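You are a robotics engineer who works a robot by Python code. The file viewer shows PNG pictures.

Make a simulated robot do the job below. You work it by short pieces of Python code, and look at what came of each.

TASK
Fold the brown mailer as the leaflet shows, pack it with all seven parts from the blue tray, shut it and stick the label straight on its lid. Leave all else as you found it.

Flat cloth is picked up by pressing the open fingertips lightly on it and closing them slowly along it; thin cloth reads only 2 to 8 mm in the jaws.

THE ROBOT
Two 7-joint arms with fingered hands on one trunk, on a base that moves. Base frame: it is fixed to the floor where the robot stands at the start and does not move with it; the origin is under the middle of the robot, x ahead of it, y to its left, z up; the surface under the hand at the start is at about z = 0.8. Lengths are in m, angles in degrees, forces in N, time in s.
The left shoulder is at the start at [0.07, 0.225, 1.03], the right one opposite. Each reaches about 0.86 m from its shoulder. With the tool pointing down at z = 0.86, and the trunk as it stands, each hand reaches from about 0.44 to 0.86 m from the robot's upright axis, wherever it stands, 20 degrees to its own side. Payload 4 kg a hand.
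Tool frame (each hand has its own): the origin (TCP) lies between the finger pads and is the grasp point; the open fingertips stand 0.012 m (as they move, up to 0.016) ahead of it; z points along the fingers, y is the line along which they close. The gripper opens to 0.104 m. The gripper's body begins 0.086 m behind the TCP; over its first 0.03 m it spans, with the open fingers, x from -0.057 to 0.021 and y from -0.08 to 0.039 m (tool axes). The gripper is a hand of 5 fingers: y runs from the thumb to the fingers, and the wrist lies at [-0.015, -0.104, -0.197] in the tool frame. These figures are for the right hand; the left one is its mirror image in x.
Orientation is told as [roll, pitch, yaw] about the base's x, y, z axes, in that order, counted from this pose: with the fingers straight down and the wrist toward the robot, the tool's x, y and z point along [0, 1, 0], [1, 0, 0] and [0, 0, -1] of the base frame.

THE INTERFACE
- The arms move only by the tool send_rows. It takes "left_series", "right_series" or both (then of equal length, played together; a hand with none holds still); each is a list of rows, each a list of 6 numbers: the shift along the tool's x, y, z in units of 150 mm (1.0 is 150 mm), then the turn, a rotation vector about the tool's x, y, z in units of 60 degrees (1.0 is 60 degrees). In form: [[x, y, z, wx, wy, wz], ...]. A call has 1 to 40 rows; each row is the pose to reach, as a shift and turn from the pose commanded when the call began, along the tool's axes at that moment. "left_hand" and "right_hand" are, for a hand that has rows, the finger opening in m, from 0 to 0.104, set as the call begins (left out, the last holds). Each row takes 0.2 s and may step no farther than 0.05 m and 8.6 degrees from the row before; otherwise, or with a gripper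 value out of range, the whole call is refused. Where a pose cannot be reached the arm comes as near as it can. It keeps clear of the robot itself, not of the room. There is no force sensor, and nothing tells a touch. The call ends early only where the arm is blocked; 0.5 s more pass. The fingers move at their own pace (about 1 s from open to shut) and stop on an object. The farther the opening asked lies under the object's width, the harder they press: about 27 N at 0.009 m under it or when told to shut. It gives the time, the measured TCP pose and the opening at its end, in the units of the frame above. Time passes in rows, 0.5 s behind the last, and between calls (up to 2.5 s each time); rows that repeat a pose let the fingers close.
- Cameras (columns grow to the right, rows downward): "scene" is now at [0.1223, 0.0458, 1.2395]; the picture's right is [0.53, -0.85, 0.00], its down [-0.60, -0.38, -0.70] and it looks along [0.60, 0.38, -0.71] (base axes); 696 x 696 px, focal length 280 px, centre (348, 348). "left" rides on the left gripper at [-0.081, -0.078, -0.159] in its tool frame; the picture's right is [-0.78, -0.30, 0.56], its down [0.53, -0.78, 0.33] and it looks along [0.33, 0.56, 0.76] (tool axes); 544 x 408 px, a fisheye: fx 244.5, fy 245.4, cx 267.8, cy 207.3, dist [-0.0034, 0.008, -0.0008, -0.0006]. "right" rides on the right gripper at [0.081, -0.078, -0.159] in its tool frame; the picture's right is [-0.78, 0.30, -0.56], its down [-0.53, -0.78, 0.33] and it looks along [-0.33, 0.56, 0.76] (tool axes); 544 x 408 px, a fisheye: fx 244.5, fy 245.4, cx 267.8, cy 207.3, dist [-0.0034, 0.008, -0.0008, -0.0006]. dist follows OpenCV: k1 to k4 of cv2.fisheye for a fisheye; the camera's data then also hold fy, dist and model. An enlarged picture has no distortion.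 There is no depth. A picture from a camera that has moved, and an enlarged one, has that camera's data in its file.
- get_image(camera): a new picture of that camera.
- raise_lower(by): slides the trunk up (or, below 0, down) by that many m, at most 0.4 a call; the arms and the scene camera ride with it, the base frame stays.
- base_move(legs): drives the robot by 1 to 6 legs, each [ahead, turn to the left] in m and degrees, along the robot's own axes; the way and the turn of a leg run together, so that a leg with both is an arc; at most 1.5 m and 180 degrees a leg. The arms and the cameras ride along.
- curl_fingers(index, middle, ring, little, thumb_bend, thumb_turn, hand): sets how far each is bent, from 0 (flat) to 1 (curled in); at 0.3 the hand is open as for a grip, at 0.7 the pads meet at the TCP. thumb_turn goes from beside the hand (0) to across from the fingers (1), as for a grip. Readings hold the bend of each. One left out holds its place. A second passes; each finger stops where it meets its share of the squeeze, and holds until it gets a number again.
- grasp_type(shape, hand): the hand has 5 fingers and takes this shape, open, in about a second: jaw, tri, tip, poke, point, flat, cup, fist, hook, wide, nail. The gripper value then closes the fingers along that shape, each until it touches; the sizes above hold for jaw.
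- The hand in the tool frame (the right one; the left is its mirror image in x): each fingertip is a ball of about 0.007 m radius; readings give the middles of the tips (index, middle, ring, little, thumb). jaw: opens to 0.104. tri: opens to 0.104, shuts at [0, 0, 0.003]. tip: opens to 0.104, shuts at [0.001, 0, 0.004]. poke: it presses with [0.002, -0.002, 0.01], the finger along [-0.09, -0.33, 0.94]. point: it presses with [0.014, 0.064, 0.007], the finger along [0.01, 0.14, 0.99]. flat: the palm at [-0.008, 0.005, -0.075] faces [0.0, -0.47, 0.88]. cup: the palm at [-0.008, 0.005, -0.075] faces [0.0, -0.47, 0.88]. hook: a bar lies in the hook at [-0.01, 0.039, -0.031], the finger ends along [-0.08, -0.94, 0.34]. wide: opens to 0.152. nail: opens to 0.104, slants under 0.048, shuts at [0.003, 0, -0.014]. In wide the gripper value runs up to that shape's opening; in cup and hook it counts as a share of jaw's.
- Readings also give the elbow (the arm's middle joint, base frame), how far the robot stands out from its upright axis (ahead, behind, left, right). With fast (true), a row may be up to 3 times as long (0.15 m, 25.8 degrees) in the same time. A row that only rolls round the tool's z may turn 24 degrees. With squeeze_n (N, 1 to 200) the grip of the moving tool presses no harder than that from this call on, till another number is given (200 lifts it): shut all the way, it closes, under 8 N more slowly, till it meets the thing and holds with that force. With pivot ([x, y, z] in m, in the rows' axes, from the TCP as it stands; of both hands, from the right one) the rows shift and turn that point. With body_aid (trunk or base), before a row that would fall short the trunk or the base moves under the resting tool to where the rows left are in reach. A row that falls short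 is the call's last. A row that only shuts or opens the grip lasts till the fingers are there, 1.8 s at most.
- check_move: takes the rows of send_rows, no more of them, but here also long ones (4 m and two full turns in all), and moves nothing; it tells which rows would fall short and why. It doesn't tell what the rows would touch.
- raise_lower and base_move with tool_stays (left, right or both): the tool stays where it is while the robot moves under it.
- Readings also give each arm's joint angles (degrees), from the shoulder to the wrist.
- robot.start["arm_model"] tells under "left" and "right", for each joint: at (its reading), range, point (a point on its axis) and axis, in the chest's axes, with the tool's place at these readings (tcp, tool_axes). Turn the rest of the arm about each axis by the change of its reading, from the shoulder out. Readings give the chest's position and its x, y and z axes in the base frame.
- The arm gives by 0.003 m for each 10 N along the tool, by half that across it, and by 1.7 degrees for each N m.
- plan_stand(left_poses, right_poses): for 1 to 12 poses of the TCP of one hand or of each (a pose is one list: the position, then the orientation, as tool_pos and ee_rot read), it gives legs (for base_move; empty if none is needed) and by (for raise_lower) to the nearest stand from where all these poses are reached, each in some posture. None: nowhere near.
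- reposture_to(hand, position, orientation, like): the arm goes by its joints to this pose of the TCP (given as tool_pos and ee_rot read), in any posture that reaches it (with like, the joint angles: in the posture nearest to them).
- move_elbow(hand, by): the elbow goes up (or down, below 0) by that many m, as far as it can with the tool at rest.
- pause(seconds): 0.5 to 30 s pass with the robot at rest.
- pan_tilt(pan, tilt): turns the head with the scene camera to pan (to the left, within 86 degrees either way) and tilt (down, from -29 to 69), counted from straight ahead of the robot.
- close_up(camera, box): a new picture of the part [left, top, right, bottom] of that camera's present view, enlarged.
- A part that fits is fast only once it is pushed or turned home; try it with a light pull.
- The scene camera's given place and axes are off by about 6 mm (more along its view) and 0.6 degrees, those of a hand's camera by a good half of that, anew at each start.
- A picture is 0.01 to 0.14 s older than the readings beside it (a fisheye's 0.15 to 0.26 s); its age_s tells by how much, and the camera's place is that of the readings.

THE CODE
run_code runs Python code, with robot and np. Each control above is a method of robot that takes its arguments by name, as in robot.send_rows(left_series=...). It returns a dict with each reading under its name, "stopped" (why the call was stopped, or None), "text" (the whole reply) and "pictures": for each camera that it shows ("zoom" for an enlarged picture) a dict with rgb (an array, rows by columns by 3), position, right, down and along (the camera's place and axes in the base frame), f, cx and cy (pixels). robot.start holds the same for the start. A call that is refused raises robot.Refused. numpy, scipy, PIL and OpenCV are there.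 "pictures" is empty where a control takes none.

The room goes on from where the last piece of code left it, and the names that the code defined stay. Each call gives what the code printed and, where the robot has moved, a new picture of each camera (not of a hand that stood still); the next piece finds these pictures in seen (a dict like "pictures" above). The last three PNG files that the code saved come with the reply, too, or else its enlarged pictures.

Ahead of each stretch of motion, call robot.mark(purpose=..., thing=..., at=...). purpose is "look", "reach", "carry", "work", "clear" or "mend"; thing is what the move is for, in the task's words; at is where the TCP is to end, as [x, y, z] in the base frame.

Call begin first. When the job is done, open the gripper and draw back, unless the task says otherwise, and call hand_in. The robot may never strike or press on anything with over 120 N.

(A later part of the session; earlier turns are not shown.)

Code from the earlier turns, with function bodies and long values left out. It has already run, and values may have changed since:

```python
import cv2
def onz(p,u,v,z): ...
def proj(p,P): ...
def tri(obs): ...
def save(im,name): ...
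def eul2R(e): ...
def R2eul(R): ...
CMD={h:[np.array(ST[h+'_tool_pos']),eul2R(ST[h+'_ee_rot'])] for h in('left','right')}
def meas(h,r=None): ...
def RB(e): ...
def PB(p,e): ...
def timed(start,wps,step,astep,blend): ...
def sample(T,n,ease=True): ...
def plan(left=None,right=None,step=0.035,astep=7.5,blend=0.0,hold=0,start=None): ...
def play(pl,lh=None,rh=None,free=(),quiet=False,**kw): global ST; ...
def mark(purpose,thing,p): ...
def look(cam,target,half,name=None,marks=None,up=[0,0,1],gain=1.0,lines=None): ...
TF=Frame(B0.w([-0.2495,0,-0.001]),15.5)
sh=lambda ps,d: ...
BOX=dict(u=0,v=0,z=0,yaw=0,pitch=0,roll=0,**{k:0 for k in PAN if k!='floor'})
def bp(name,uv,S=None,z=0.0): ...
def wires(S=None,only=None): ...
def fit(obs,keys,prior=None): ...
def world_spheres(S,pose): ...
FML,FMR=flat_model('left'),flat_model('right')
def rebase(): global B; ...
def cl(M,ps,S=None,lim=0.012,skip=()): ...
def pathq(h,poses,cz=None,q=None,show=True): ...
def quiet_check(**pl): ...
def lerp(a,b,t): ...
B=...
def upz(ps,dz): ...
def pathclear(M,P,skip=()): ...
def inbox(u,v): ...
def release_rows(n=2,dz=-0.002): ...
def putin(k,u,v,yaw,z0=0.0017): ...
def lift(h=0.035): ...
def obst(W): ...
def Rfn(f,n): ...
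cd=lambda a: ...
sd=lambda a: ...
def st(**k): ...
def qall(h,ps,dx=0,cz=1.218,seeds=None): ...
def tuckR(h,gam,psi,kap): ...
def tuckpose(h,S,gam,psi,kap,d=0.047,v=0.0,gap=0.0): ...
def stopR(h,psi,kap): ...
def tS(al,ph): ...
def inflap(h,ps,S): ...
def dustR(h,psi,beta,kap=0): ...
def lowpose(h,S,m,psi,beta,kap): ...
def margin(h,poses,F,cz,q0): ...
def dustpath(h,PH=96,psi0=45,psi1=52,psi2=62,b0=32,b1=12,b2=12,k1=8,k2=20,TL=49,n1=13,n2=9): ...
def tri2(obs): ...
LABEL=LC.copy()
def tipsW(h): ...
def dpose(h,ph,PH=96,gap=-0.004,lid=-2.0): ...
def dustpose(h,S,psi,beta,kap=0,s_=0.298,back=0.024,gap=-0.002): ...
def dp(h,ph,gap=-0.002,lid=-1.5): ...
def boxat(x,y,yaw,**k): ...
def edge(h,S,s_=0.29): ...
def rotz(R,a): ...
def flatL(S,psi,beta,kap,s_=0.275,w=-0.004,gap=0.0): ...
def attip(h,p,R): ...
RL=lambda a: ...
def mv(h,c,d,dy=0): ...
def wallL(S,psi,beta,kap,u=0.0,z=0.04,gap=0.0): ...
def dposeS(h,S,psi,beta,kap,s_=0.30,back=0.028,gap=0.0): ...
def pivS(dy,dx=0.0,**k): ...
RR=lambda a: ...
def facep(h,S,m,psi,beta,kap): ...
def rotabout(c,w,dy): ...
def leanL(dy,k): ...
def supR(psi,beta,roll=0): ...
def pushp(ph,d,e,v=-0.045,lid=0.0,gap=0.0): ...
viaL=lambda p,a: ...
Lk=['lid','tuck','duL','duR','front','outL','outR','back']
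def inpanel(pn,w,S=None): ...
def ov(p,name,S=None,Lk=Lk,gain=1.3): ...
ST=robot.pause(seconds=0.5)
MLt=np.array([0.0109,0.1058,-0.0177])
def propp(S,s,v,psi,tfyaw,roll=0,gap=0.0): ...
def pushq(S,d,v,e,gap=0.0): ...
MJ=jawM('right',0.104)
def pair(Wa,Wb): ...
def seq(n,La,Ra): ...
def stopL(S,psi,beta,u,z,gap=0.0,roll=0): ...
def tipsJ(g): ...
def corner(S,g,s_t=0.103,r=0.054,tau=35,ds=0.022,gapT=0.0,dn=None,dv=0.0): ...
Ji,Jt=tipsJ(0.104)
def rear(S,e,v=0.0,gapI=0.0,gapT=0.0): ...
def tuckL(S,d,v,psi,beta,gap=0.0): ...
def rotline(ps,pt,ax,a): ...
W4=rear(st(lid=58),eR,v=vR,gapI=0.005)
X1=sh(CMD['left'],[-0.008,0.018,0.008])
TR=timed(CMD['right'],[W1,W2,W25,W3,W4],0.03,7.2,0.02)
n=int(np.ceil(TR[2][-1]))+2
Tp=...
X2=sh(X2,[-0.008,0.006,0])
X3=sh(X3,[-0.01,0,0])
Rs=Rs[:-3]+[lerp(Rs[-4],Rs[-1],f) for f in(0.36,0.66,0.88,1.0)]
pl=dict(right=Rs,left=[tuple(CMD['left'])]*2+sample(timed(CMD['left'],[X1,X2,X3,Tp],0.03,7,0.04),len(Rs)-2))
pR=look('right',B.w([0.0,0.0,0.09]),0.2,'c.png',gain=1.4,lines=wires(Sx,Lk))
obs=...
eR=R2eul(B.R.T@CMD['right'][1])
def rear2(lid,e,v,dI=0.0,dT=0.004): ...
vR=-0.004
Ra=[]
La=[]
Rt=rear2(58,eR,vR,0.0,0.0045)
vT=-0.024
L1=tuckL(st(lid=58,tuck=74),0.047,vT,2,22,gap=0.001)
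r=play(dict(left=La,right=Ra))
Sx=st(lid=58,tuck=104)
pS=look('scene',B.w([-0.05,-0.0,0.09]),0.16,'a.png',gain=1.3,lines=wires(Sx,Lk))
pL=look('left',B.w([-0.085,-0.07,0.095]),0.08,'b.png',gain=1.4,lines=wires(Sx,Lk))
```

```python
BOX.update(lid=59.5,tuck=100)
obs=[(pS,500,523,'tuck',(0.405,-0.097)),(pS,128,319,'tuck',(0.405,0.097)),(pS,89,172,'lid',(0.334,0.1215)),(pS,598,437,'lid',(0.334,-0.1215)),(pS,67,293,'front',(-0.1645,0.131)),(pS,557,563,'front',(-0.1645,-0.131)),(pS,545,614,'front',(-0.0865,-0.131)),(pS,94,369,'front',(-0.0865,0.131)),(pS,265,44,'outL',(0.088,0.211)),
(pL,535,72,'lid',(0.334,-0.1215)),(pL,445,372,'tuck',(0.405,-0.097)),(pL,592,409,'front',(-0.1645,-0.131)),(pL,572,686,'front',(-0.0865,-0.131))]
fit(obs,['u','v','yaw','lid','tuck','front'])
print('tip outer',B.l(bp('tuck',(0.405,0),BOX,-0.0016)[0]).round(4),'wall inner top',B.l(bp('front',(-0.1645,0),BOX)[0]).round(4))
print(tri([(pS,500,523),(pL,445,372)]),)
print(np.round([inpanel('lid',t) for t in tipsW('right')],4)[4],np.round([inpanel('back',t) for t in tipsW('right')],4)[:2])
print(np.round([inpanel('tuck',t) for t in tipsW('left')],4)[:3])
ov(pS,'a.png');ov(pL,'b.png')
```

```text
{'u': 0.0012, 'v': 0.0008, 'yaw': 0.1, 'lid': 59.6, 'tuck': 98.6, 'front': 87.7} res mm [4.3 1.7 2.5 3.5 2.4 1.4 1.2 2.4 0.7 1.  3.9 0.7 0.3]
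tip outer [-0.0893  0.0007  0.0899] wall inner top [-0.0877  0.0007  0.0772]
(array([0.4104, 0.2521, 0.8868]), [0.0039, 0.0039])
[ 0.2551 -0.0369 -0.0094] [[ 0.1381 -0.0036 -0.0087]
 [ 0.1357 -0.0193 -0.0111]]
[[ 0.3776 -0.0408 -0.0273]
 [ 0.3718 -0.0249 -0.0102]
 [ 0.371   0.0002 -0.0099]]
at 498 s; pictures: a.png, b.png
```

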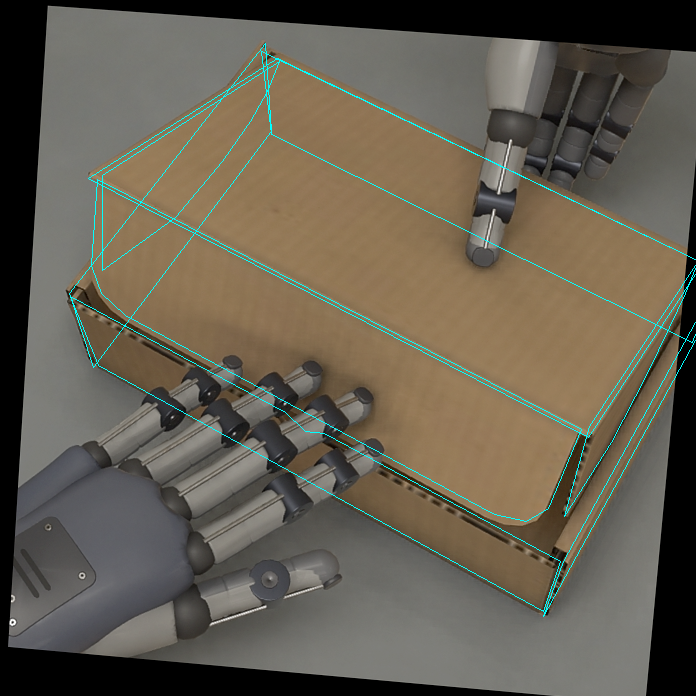

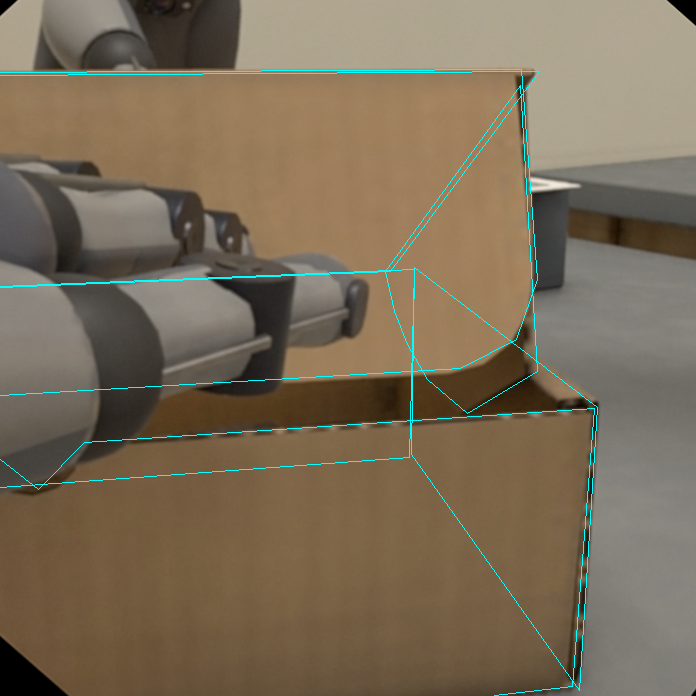

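```python
hinge=bp('lid',(0.165,0),BOX,-0.0008)[0];vax=B.R[:,1]
L0_=sh(CMD['left'],[0.0062,0,0.0005]);tp=L0_[0]+L0_[1]@MLt
def Lrot(th):
    p=rotline((tp,np.eye(3)),hinge,-vax,th)[0];return (p-L0_[1]@MLt,L0_[1])
La=[lerp(CMD['left'],L0_,0.55),L0_];Ra=[tuple(CMD['right'])]*2
BOXs=dict(BOX);BOX.update(u=0,v=0,yaw=0)
for th in(1.0,3,5.5,8,10):
    La.append(Lrot(th));Ra.append(rear2(58+th,eR,vR,0.002,0.0045))
BOX.update(BOXs)
print(np.round([B.l(p[0]+p[1]@MLt) for p in La],4),np.round([B.l(p[0])-B.l(CMD['right'][0]) for p in Ra],4))
mark('work','tuck flap into the box',La[-1][0])
r=play(dict(left=La,right=Ra))
print(r['right_fingertips'],r['left_fingertips'][:3])
Sx=st(lid=69,tuck=104)
pS=look('scene',B.w([-0.05,-0.0,0.09]),0.16,'a.png',gain=1.3)
pL=look('left',B.w([-0.085,-0.07,0.085]),0.08,'b.png',gain=1.4)
```

```text
[[-0.0789 -0.024   0.1191]
 [-0.0761 -0.024   0.1193]
 [-0.0768 -0.024   0.1165]
 [-0.0781 -0.024   0.1109]
 [-0.0794 -0.024   0.1038]
 [-0.0804 -0.024   0.0966]
 [-0.0809 -0.024   0.0908]] [[ 0.      0.      0.    ]
 [ 0.      0.      0.    ]
 [ 0.0001 -0.     -0.0018]
 [ 0.0002 -0.     -0.0054]
 [ 0.0004  0.     -0.0097]
 [ 0.0006 -0.     -0.0138]
 [ 0.0007  0.     -0.0169]]
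left at [-0.1665 -0.0025  0.031 ] err mm [-0.4 -1.1  2.4] deg 0.9 gap 0.0 q [  2  50 -63 114 -39 -14  69] chest 1.311
right at [ 0.0579 -0.022   0.0764] err mm [6.3 1.2 5.2] deg 1.4 gap 0.1011 q [ 51  14 -62  66  53 -86  56] chest 1.311
[[0.0053, 0.0525, 0.0037], [-0.0102, 0.0591, 0.004], [-0.0277, 0.0587, 0.0005], [-0.0425, 0.057, -0.0195], [0.0014, -0.0589, 0.0021]] [[-0.0117, 0.0965, -0.0248], [0.011, 0.1049, -0.0175], [0.0333, 0.0979, -0.0245]]
at 502 s; pictures: scene, right, left, a.png, b.png
```

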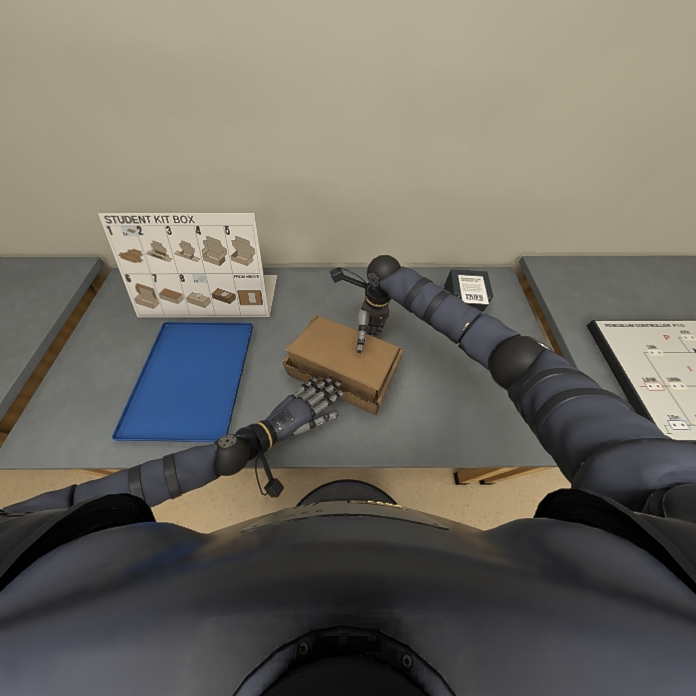

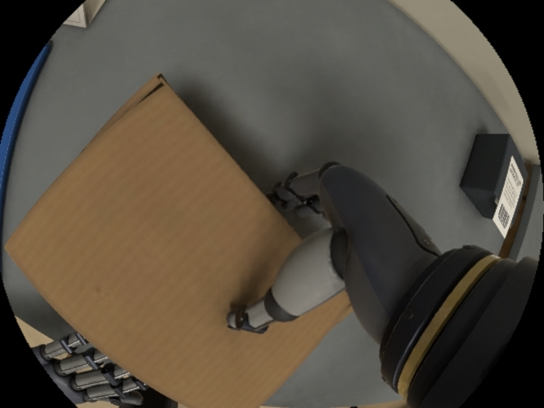

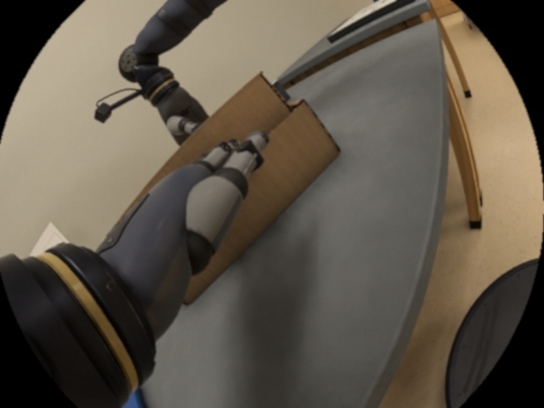

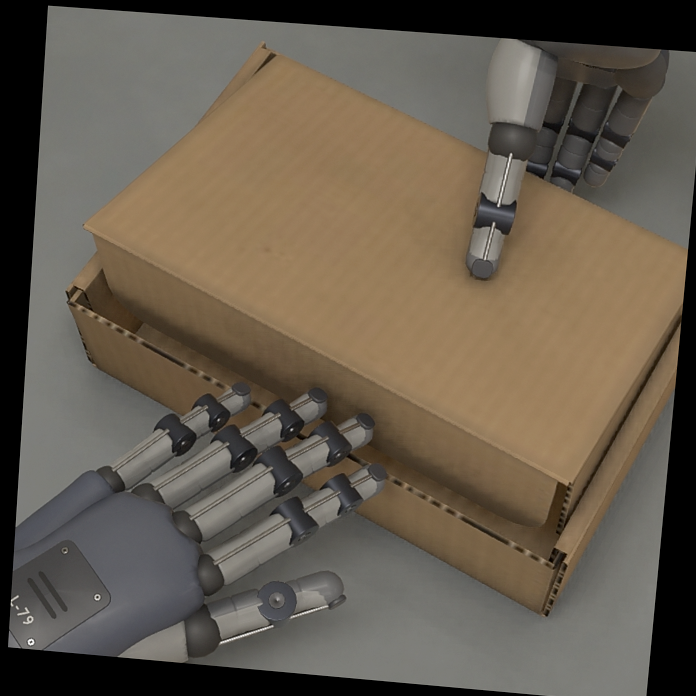

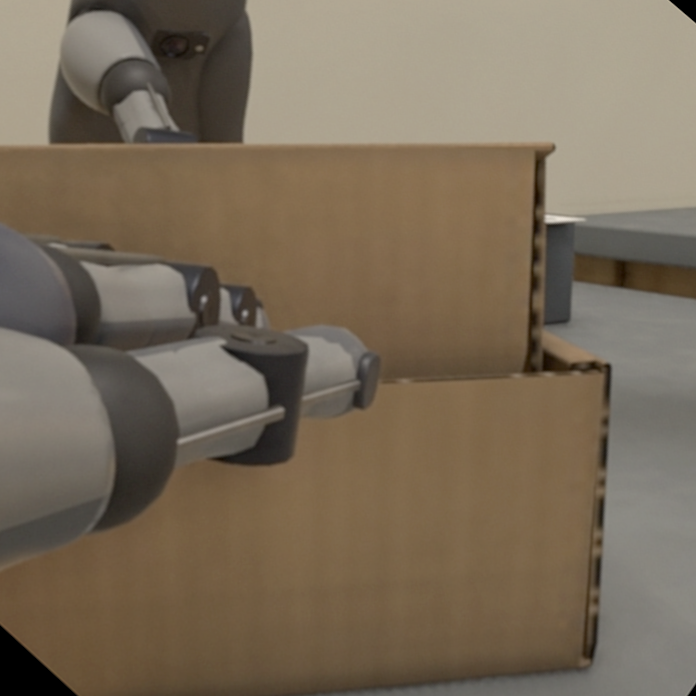

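```python
BOX.update(lid=69,tuck=106)
obs=[(pS,512,526,'tuck',(0.405,-0.097)),(pS,83,225,'lid',(0.334,0.1215)),(pS,574,484,'lid',(0.334,-0.1215)),(pS,67,294,'front',(-0.1645,0.131)),(pS,557,564,'front',(-0.1645,-0.131)),(pS,546,614,'front',(-0.0865,-0.131)),(pS,263,44,'outL',(0.088,0.211)),
(pL,555,146,'lid',(0.334,-0.1215)),(pL,603,372,'front',(-0.1645,-0.131)),(pL,587,665,'front',(-0.0865,-0.131))]
fit(obs,['u','v','yaw','lid','tuck','front'])
th_=tipsW('right')[4];c=inpanel('lid',th_);print(c)
Jt2=np.array([0,-0.0595,0.002])
def thumbp(lid,s,v,e,dep):
    return (bp('lid',(0.165+s,v),st(lid=lid),-0.0085+dep)[0]-RB(e)@Jt2,RB(e))
cc=inpanel('lid',CMD['right'][0]+CMD['right'][1]@Jt2);print(cc)
l0=BOX['lid'];Ra=[];La=[]
Lout=sh(CMD['left'],[-0.04,0.01,0.02])
ls=[l0,l0,l0+1.5,l0+5,l0+9,l0+13,l0+16,87.5,88.5,88.5]
for i,l in enumerate(ls):
    f=np.clip((i+1)/8,0,1)
    e=[6,40-17*f,eR[2]]
    Ra.append(thumbp(l,c[0]-0.165+0.004*(1-f),c[1],e,0.0055))
    La.append(lerp(CMD['left'],Lout,min(1,[0.25,0.6,0.85,1][min(i,3)])))
    print(round(l,1),(B.l(Ra[-1][0])-B.l(CMD['right'][0])).round(4),B.l(Ra[-1][0]+Ra[-1][1]@Ji).round(3),cl(MJ,Ra[-1],st(lid=l),0.01))
```

```text
{'u': 0.001, 'v': -0.0002, 'yaw': 0.2, 'lid': 68.9, 'tuck': 107.4, 'front': 87.4} res mm [5.2 1.8 1.1 3.1 2.2 0.4 1.3 0.8 0.3 1. ]
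[ 0.2439 -0.0344 -0.0103]
[ 0.2479 -0.0371 -0.0049]
68.9 [ 0.0011  0.0032 -0.0003] [ 0.093 -0.     0.033] {'back': -3, 'lid': -7}
68.9 [0.0028 0.0036 0.0014] [0.096 0.    0.036] {'back': 0, 'lid': -7}
70.4 [0.0037 0.0039 0.0011] [0.099 0.001 0.037] {'back': 2, 'lid': -7}
73.9 [ 0.0038  0.0043 -0.0019] [0.1   0.002 0.036] {'back': 4, 'lid': -7}
77.9 [ 0.0041  0.0046 -0.0055] [0.101 0.003 0.034] {'back': 5, 'lid': -7}
81.9 [ 0.0046  0.0049 -0.0091] [0.103 0.003 0.033] {'back': 7, 'lid': -7}
84.9 [ 0.0055  0.0052 -0.0113] [0.105 0.004 0.032] {'back': 9, 'lid': -7}
87.5 [ 0.0067  0.0054 -0.0128] [0.107 0.004 0.033] {'lid': -7}
88.5 [ 0.0066  0.0054 -0.0142] [0.107 0.004 0.031] {'lid': -7}
88.5 [ 0.0066  0.0054 -0.0142] [0.107 0.004 0.031] {'lid': -7}
at 502 s; pictures: none, as the robot has not moved
```

```python
Ra=[]
for i,l in enumerate(ls):
    f=np.clip((i+1)/8,0,1)
    Ra.append(thumbp(l,c[0]-0.165+0.003*(1-f),-0.036,[6,40-17*f,eR[2]],0.0045))
mark('work','lid',Ra[-1][0])
r=play(dict(left=La[:-1],right=Ra[:-1]))
print(r['right_fingertips'])
Sx=st(lid=87.5,tuck=90)
pS=look('scene',B.w([0,-0.0,0.06]),0.18,'a.png',gain=1.3)
pL=look('left',B.w([-0.05,-0.04,0.07]),0.12,'b.png',gain=1.4)
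pR=look('right',B.w([0,0,0.07]),0.17,'c.png',gain=1.3)
```

```text
left at [-0.2065  0.0097  0.0496] err mm [-0.5  1.1  1. ] deg 0.4 gap 0.0 q [ -5  57 -58 121 -44 -15  73] chest 1.309
right at [ 0.058  -0.0191  0.063 ] err mm [-0.1  0.4  5. ] deg 0.4 gap 0.0961 q [ 47  18 -66  80  39 -79  65] chest 1.309
[[0.006, 0.058, 0.0032], [-0.0102, 0.0591, 0.004], [-0.0277, 0.0587, 0.0005], [-0.0425, 0.057, -0.0195], [0.002, -0.0591, 0.0009]]
at 507 s; pictures: scene, right, left, a.png, b.png, c.png
```

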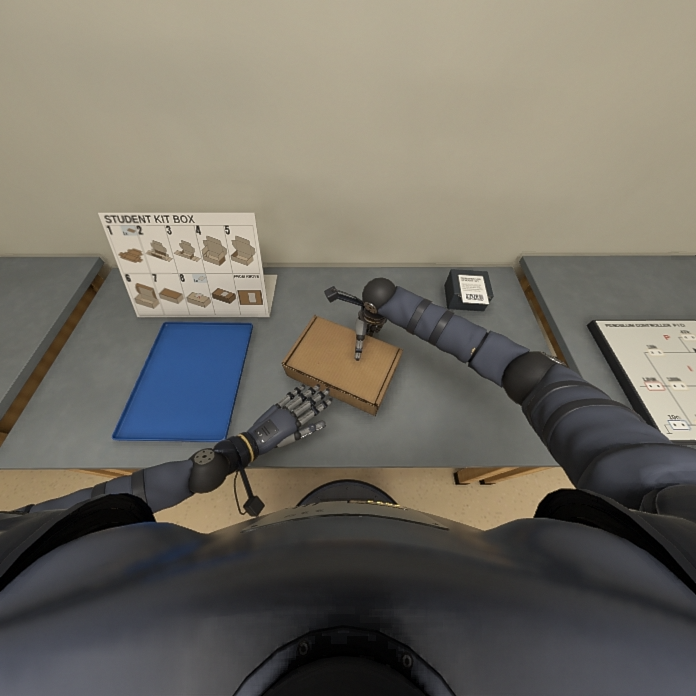

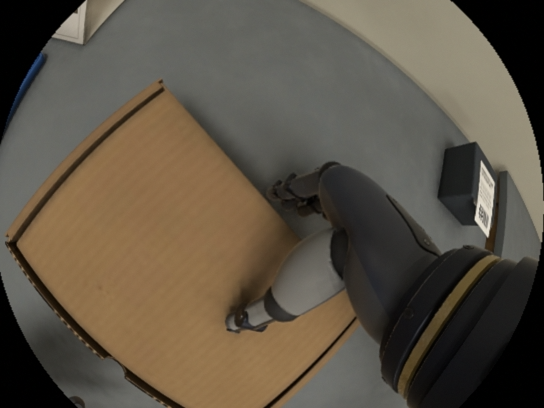

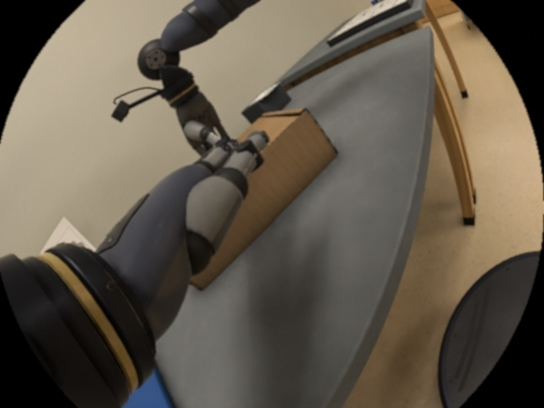

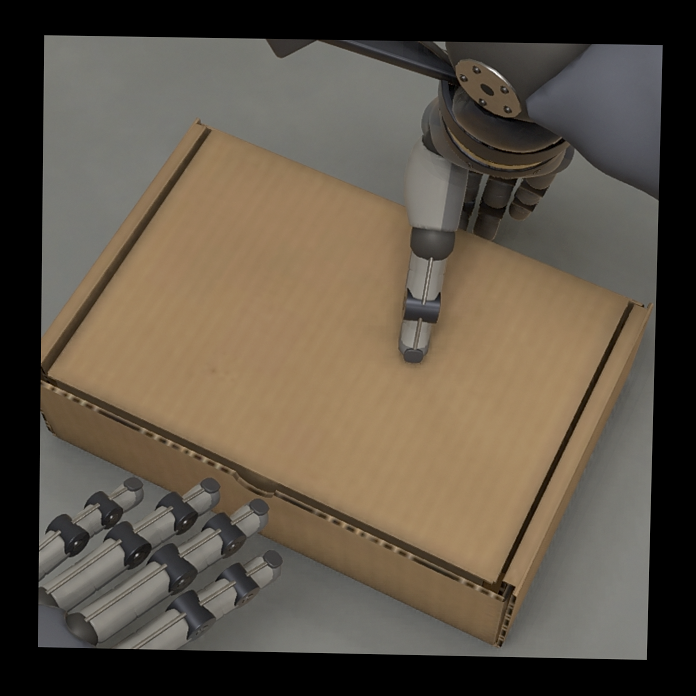

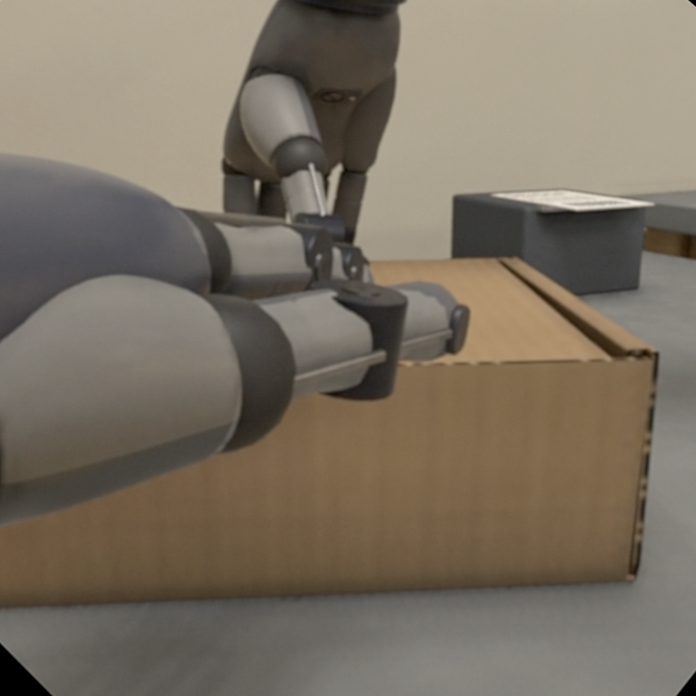

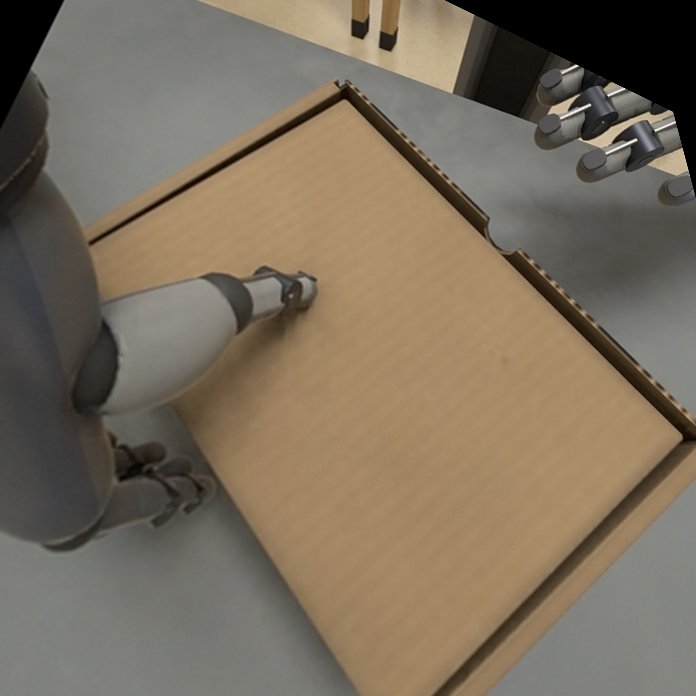

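```python
print(LABEL)
Lc_=TF.w([0.490,-0.382,0.078])
a=look('scene',Lc_,0.10,'a.png',gain=1.2)
b=look('left',Lc_,0.09,'b.png',gain=1.3)
z=robot.close_up(camera='scene',box=[180,268,270,318])
save(z['pictures']['zoom']['rgb'],'c.png')
```

```text
[[ 0.5506 -0.35    0.0781]
 [ 0.5431 -0.4254  0.0781]
 [ 0.4298 -0.4142  0.0781]
 [ 0.437  -0.3383  0.0781]]
at 511 s; pictures: a.png, b.png, c.png
```

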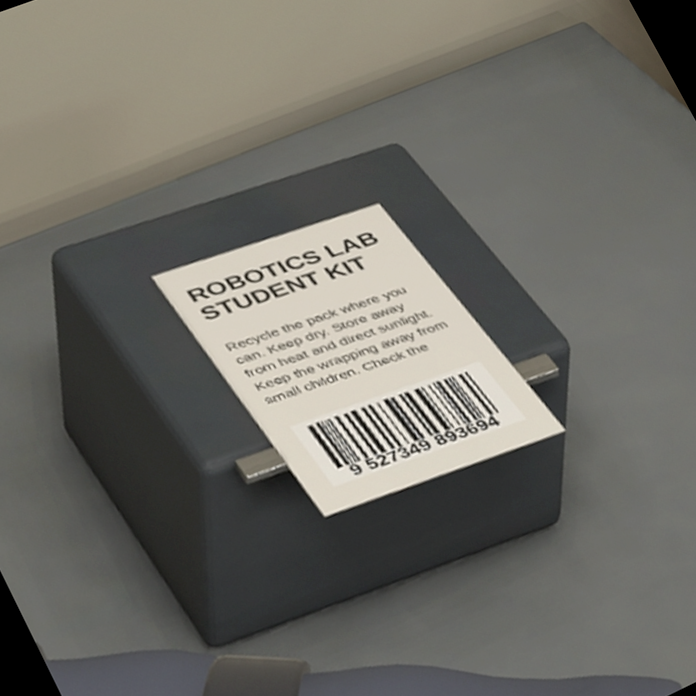

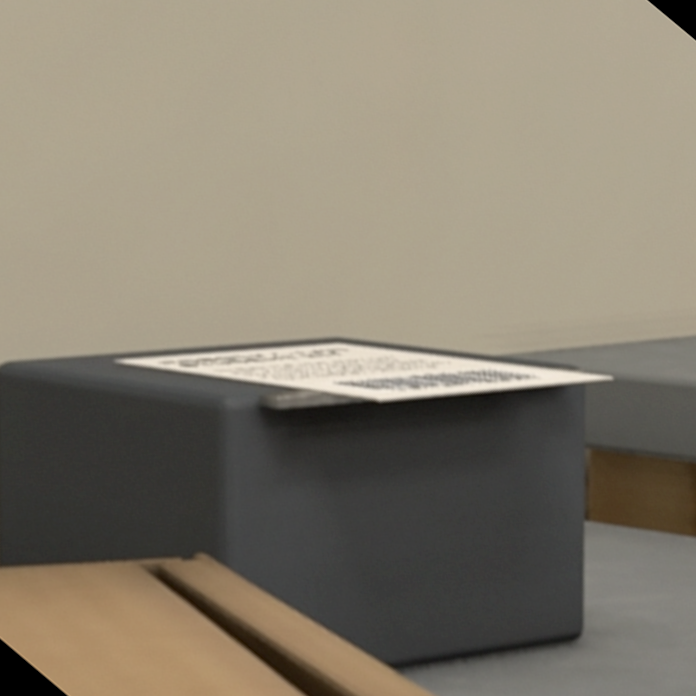

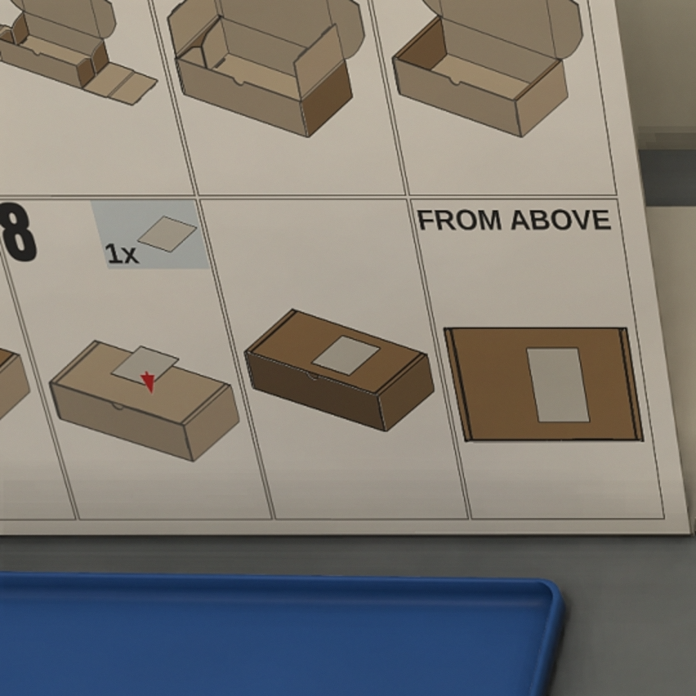

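```python
H=cv2.getPerspectiveTransform(np.float32([(444,328),(627,328),(643,441),(466,441)]),np.float32([(0.088,0.1345),(0.088,-0.1345),(-0.088,-0.1345),(-0.088,0.1345)]))
Q=cv2.perspectiveTransform(np.float32([[(527,348),(577,348),(590,422),(540,422)]]),H)[0];print(Q.round(4),Q.mean(0))
# label corners again from head + left camera
cs=[(152,277),(378,204),(565,432),(327,517)];cb=[(114,361),(342,343),(613,379),(381,401)]
for s_,b_ in zip(cs,cb):
    w,e=tri([(a,*s_),(b,*b_)]);print(TF.l(w).round(4),np.round(e,4))
print('bar',TF.l(tri([(a,246,484),(b,274,409)])[0]).round(4))
BOX.update(lid=88,tuck=90)
obs=[(pS,198,121,'outL',(0.088,0.211)),(pS,652,305,'outR',(0.088,-0.211)),(pS,507,598,'front',(-0.1645,-0.131)),(pS,497,644,'front',(-0.0865,-0.131)),(pS,42,379,'front',(-0.1645,0.131)),(pS,498,583,'lid',(0.334,-0.1215)),(pS,54,371,'lid',(0.334,0.1215)),
(pL,652,359,'front',(-0.1645,-0.131)),(pL,628,580,'front',(-0.0865,-0.131)),(pR,345,100,'lid',(0.334,-0.1215)),(pR,683,437,'lid',(0.334,0.1215)),(pR,348,81,'front',(-0.1645,-0.131))]
fit(obs,['u','v','yaw','lid','front'])
rebase();BY=B.deg-TF.deg;print(TF.l(B.w([0,0,0])).round(4),BY)
for pit in(-50,-57):
    p=(TF.w([0.447,-0.378,0.078]),TF.R@eul2R([0,pit,-5.8]));print('pick',pit,qall('right',p,cz=1.31)[:2])
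    p=PB([-0.045,-0.015,0.102],[0,pit,0]);print('place',pit,qall('right',p,cz=1.31)[:3])
```

```text
[[ 0.0577  0.0175]
 [ 0.0577 -0.0564]
 [-0.0576 -0.0585]
 [-0.0576  0.0171]] [ 0.0001 -0.0201]
[ 0.5532 -0.3544  0.0721] [0.001 0.001]
[ 0.5449 -0.4298  0.0725] [0.0015 0.0015]
[ 0.4318 -0.4182  0.072 ] [0.0008 0.0008]
[ 0.4392 -0.3435  0.0719] [0.0008 0.0008]
bar [ 0.4656 -0.3333  0.0684]
{'u': -0.0032, 'v': 0.0007, 'yaw': -0.3, 'lid': 87.7, 'front': 85.8} res mm [3.1 0.4 2.  0.9 8.1 2.  2.7 0.7 0.2 2.5 1.8 4.9]
[0.253  0.0133 0.001 ] -26.227217441768673
pick -50 [(59, [28, 41, -54, 61, 96, 33, -34], [-0.06, -0.52, 0.29]), (37, [15, 14, 8, 61, -30, 12, 41], [-0.15, -0.42, 0.21])]
place -50 [(17, [0, -6, -59, 82, -91, -85, 93], [-0.29, -0.34, 0.18]), (17, [0, -6, -59, 82, -91, -85, 93], [-0.29, -0.34, 0.18]), (17, [0, -6, -59, 82, -91, -85, 93], [-0.29, -0.34, 0.18])]
pick -57 [(53, [29, 39, -58, 55, 86, 42, -23], [-0.06, -0.5, 0.28]), (36, [16, 13, 8, 55, -14, 23, 23], [-0.14, -0.41, 0.21])]
place -57 [(17, [1, -6, -60, 76, -97, -88, 98], [-0.28, -0.33, 0.18]), (16, [1, -7, -60, 76, -97, -87, 98], [-0.28, -0.33, 0.18]), (16, [1, -7, -60, 76, -97, -88, 98], [-0.28, -0.33, 0.18])]
at 511 s; pictures: none, as the robot has not moved
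```

```python
LAB=np.array([[0.552,-0.352,0.075],[0.544,-0.4276,0.075],[0.431,-0.416,0.075],[0.438,-0.341,0.075]])
def labframe(Lb):
    c=Lb.mean(0);ax=(Lb[0]+Lb[1]-Lb[2]-Lb[3]);ax[2]=0;ax/=np.linalg.norm(ax);return c,ax,np.degrees(np.arctan2(ax[1],ax[0]))
c_,ax_,hd=labframe(LAB);print(c_,hd)
PIT=-57
def pickp(back=0.0,up=0.0,Lb=None):
    c,ax,hd=labframe(LAB if Lb is None else Lb);R=TF.R@eul2R([0,PIT,hd])
    return (TF.w(c+ax*(-0.057+0.017-back)+[0,0,up])-R@np.array([0,0,0.003]),R)
Pre=pickp(0.055,0.008)
U1=sh(CMD['right'],[0.0,-0.005,0.075])
U2=(TF.w([0.345,-0.22,0.17]),lerp(U1,Pre,0.6)[1])
pl=plan(right=[U1,U2,Pre],step=0.04,astep=7.5,blend=0.05)
print(len(pl['right']))
for p in pl['right']: print(TF.l(p[0]).round(3),cl(MJ,p,BOX,0.02),round(world_spheres(MJ,p)[:,2].min()-TF.w([0,0,0])[2],3),pair(world_spheres(FML,CMD['left']),world_spheres(MJ,p))[0])
o=pathq('right',pl['right'][::2])
print(quiet_check(**pl))
```

```text
[ 0.4913 -0.3841  0.075 ] -5.685601522791692
15
[ 0.299 -0.033  0.077] {'back': 16, 'lid': 8} 0.046 0.11
[ 0.299 -0.04   0.112] {} 0.081 0.115
[ 0.303 -0.058  0.133] {} 0.105 0.131
[ 0.308 -0.079  0.142] {} 0.121 0.149
[ 0.315 -0.105  0.148] {} 0.134 0.173
[ 0.322 -0.131  0.153] {} 0.144 0.197
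[ 0.329 -0.157  0.158] {} 0.142 0.217
[ 0.336 -0.184  0.162] {} 0.14 0.217
[ 0.343 -0.209  0.163] {} 0.134 0.215
[ 0.351 -0.239  0.157] {} 0.122 0.217
[ 0.361 -0.271  0.142] {} 0.102 0.222
[ 0.371 -0.302  0.125] {} 0.08 0.233
[ 0.381 -0.333  0.108] {} 0.059 0.253
[ 0.389 -0.359  0.093] {} 0.041 0.275
[ 0.394 -0.374  0.085] {} 0.031 0.291
[ 49  19 -67  82  40 -80  66] er 0.000 mg 35 elbow [-0.01 -0.36  0.31]
[ 53  25 -67  92  42 -84  69] er 0.000 mg 30 elbow [ 0.01 -0.39  0.33]
[ 51  34 -69 103  30 -79  74] er 0.000 mg 35 elbow [ 0.01 -0.45  0.34]
[ 48  43 -70 110  16 -72  78] er 0.000 mg 33 elbow [-0.01 -0.5   0.34]
[ 41  51 -69 112  -3 -63  84] er 0.000 mg 31 elbow [-0.03 -0.54  0.35]
[ 31  55 -65 104 -28 -51  99] er 0.000 mg 39 elbow [-0.06 -0.57  0.34]
[ 21  51 -58  87 -63 -43 125] er 0.000 mg 46 elbow [-0.08 -0.57  0.31]
[ 21  46 -58  70 -87 -46 149] er 0.000 mg 23 elbow [-0.08 -0.55  0.29]
every row is in reach
at 513 s; pictures: scene
```

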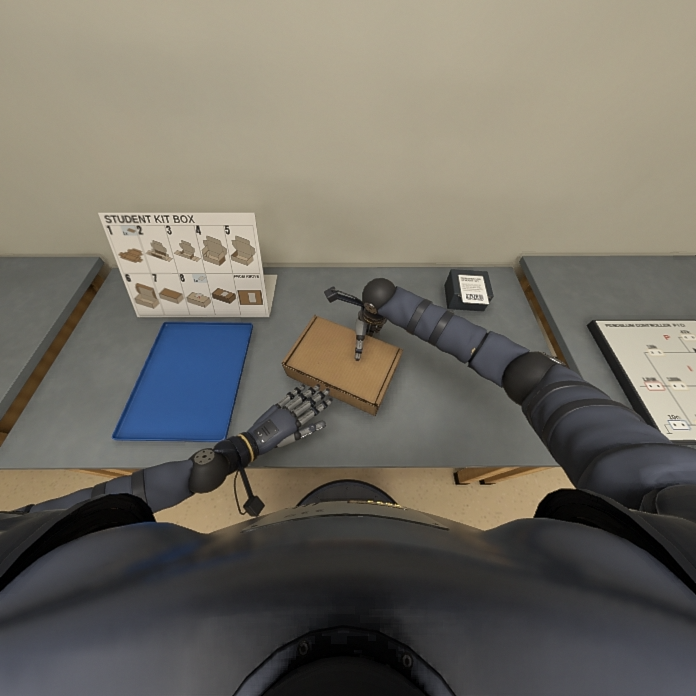

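```python
mark('reach','label',Pre[0])
r=play(pl)
r=robot.grasp_type(shape='tri',hand='right');ST=r
print(r['right_fingertips'],r['right_bend'],r['right_finger_gap'])
pS=look('scene',B.w([0,-0.0,0.06]),0.18,'a.png',gain=1.3)
pL=look('left',B.w([-0.05,-0.06,0.07]),0.10,'b.png',gain=1.4)
pR=look('right',TF.w(c_),0.10,'c.png',gain=1.3,marks=TF.w(LAB))
```

```text
right at [ 0.2975 -0.2849  0.0868] err mm [-0.5  0.6  3.2] deg 0.2 gap 0.0984 q [ 24  47 -62  71 -84 -48 148] chest 1.309
[[0.0082, 0.0578, 0.0028], [-0.0085, 0.0592, 0.0036], [-0.0247, -0.0076, -0.0527], [-0.0359, -0.0095, -0.0576], [-0.0001, -0.0602, 0.0013]] [0.3, 0.3, 0.93, 0.93, 0.33, 0.97] 0.0979
at 518 s; pictures: scene, right, a.png, b.png, c.png
```

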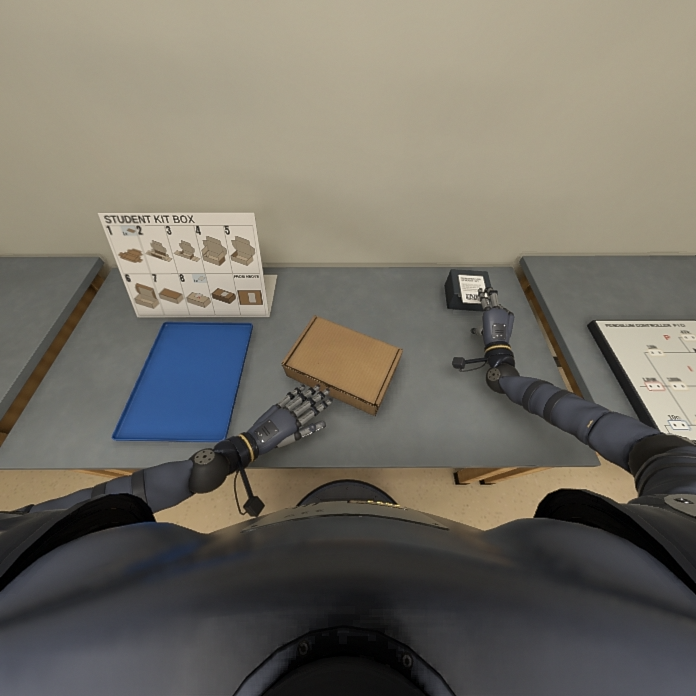

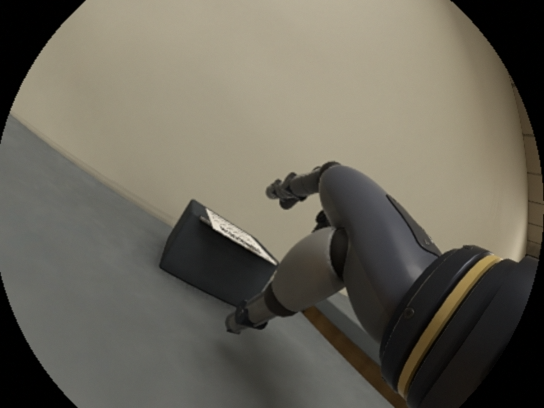

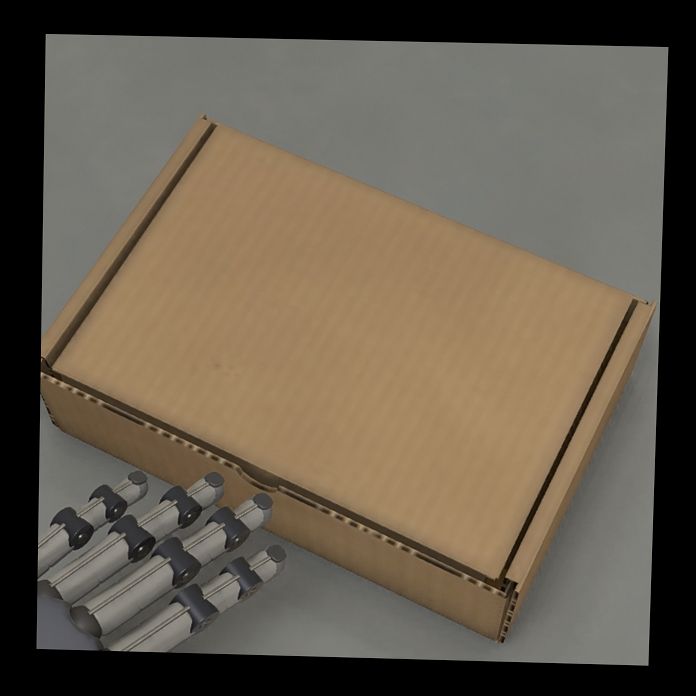

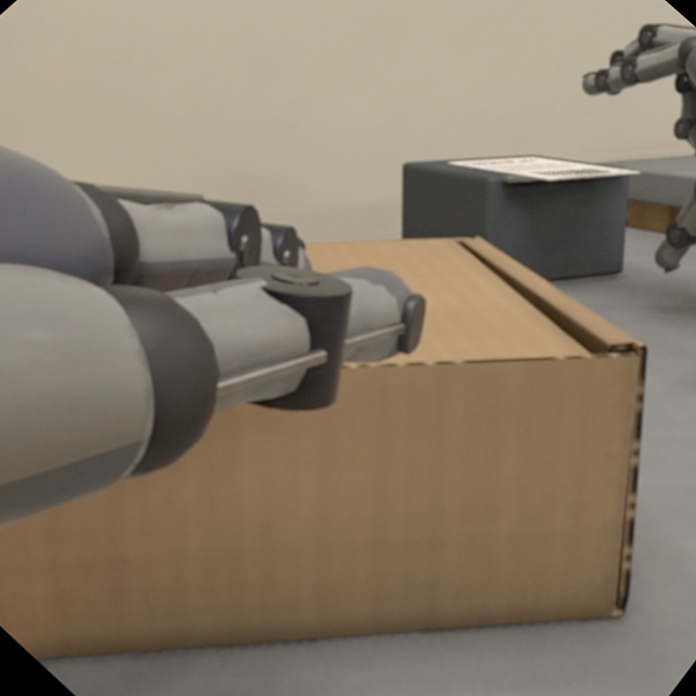

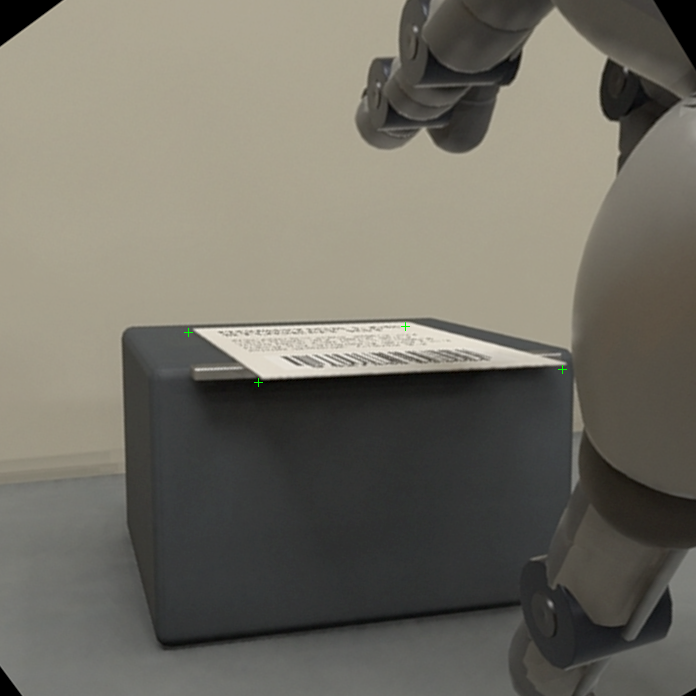

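```python
cr=[(193,328),(410,322),(567,365),(262,379)]
Lb=[]
for s_,r_ in zip(cs,cr):
    w,e=tri([(a,*s_),(pR,*r_)]);Lb.append(TF.l(w));print(TF.l(w).round(4),np.round(e,4))
print(proj(pR,tipsW('right')).round())
print(TF.l(onz(pR,163,644,TF.w([0,0,0])[2])).round(4),TF.l(tri([(a,213,645),(pR,163,644)])[0]).round(4))
print(TF.l(tri([(a,246,484),(pR,196,379)])[0]).round(4))
print(TF.l(tipsW('right')).round(4))
```

```text
[ 0.5496 -0.3522  0.0764] [0.0007 0.0007]
[ 0.5419 -0.4273  0.0765] [0.001 0.001]
[ 0.4286 -0.4152  0.0763] [0.0003 0.0003]
[ 0.4362 -0.341   0.076 ] [0.0002 0.0002]
[[394. 110.]
 [463. 110.]
 [778. 219.]
 [866. 212.]
 [566. 663.]]
[ 0.4802 -0.3268  0.    ] [ 0.4729 -0.3248  0.0029]
[ 0.4625 -0.3318  0.0726]
[[ 0.4287 -0.3693  0.1345]
 [ 0.4284 -0.386   0.1352]
 [ 0.3434 -0.3935  0.1103]
 [ 0.3372 -0.4042  0.1114]
 [ 0.3621 -0.3707  0.0367]]
at 518 s; pictures: none, as the robot has not moved
```

```python
LAB=np.array(Lb);LAB[:,2]=0.077
CMD['right'][0]=meas('right')[0].copy()
Gp=pickp(0.001,0.0)
pl=plan(right=[Gp],step=0.014)
print(len(pl['right']))
mark('reach','label',Gp[0])
r=play(pl,rh=0.026)
print(TF.l(tipsW('right')).round(4),r['right_fingertips'])
pR=look('right',TF.w([0.45,-0.378,0.077]),0.06,'c.png',gain=1.3,marks=TF.w(LAB))
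pL=look('left',TF.w([0.45,-0.378,0.077]),0.06,'b.png',gain=1.3)
```

```text
6
right at [ 0.3472 -0.2675  0.0782] err mm [ 0.7 -0.4  0.6] deg 0.3 gap 0.0256 q [ 31  40 -64  55 -90 -44 157] chest 1.309
[[ 0.4585 -0.3734  0.0918]
 [ 0.4579 -0.39    0.0919]
 [ 0.3938 -0.4006  0.1035]
 [ 0.3857 -0.4101  0.1078]
 [ 0.44   -0.3795  0.0673]] [[0.0079, 0.0168, 0.0027], [-0.0086, 0.0175, 0.0035], [-0.0257, -0.0072, -0.0553], [-0.0359, -0.0075, -0.0636], [0.0, -0.0134, 0.0012]]
at 520 s; pictures: scene, right, c.png, b.png
```

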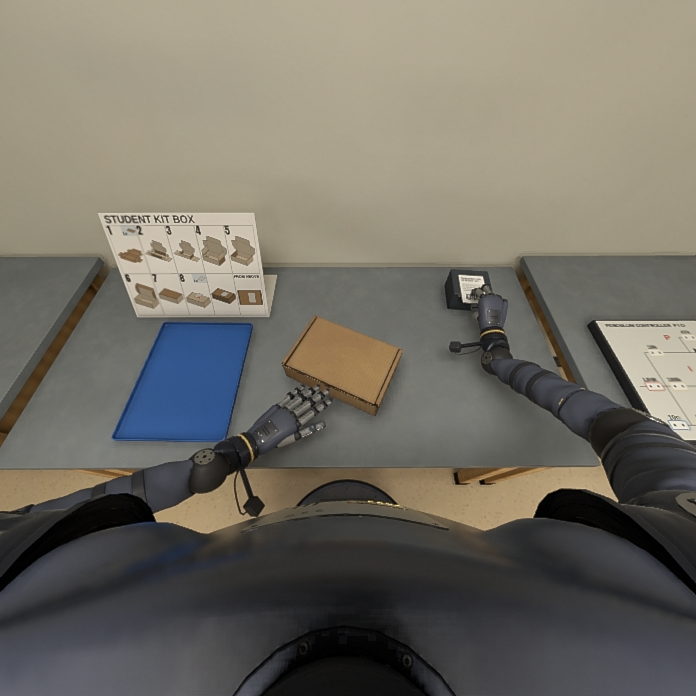

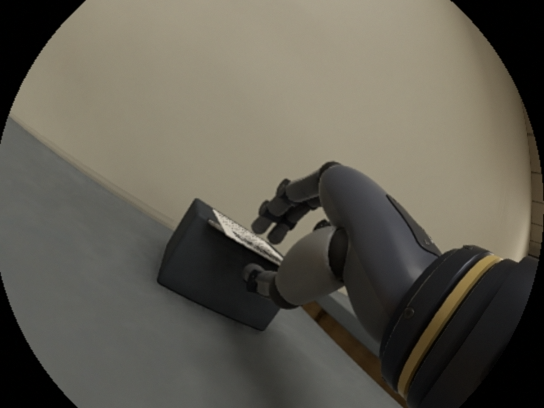

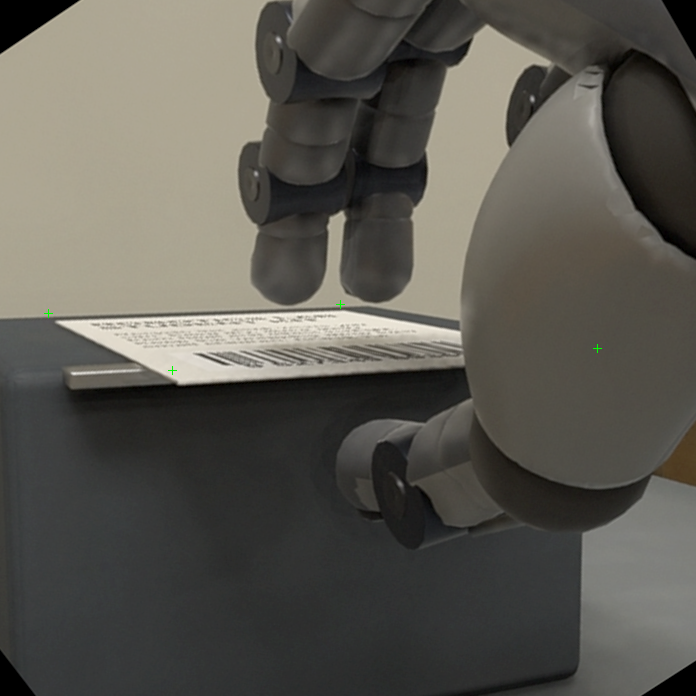

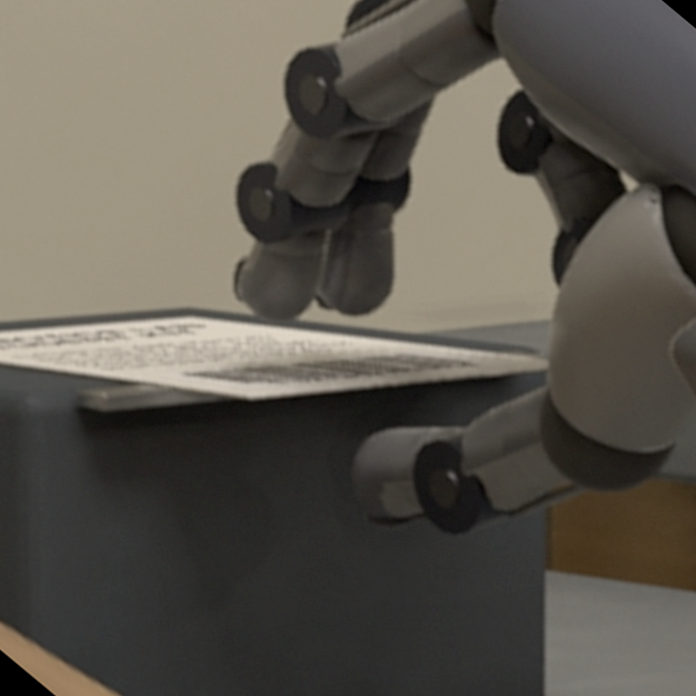

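```python
r=play(dict(right=[tuple(CMD['right'])]),rh=0.0,squeeze_n=10)
print(TF.l(tipsW('right')).round(4),r['right_fingertips'])
pR=look('right',TF.w([0.46,-0.378,0.077]),0.06,'c.png',gain=1.3)
pL=look('left',TF.w([0.47,-0.378,0.077]),0.08,'b.png',gain=1.3)
```

```text
right at [ 0.348  -0.2668  0.08  ] err mm [1.5 0.4 2.4] deg 0.5 gap 0.0025 q [ 31  40 -64  55 -90 -44 157] chest 1.309
[[ 0.4552 -0.3712  0.0853]
 [ 0.4544 -0.3904  0.0856]
 [ 0.3893 -0.3986  0.1079]
 [ 0.3837 -0.4092  0.1107]
 [ 0.4455 -0.3795  0.0733]] [[0.0094, 0.0074, 0.0036], [-0.0098, 0.0083, 0.0044], [-0.0246, -0.0073, -0.0615], [-0.0357, -0.0074, -0.0668], [0.0001, -0.0075, 0.0026]]
at 521 s; pictures: scene, right, c.png, b.png
```

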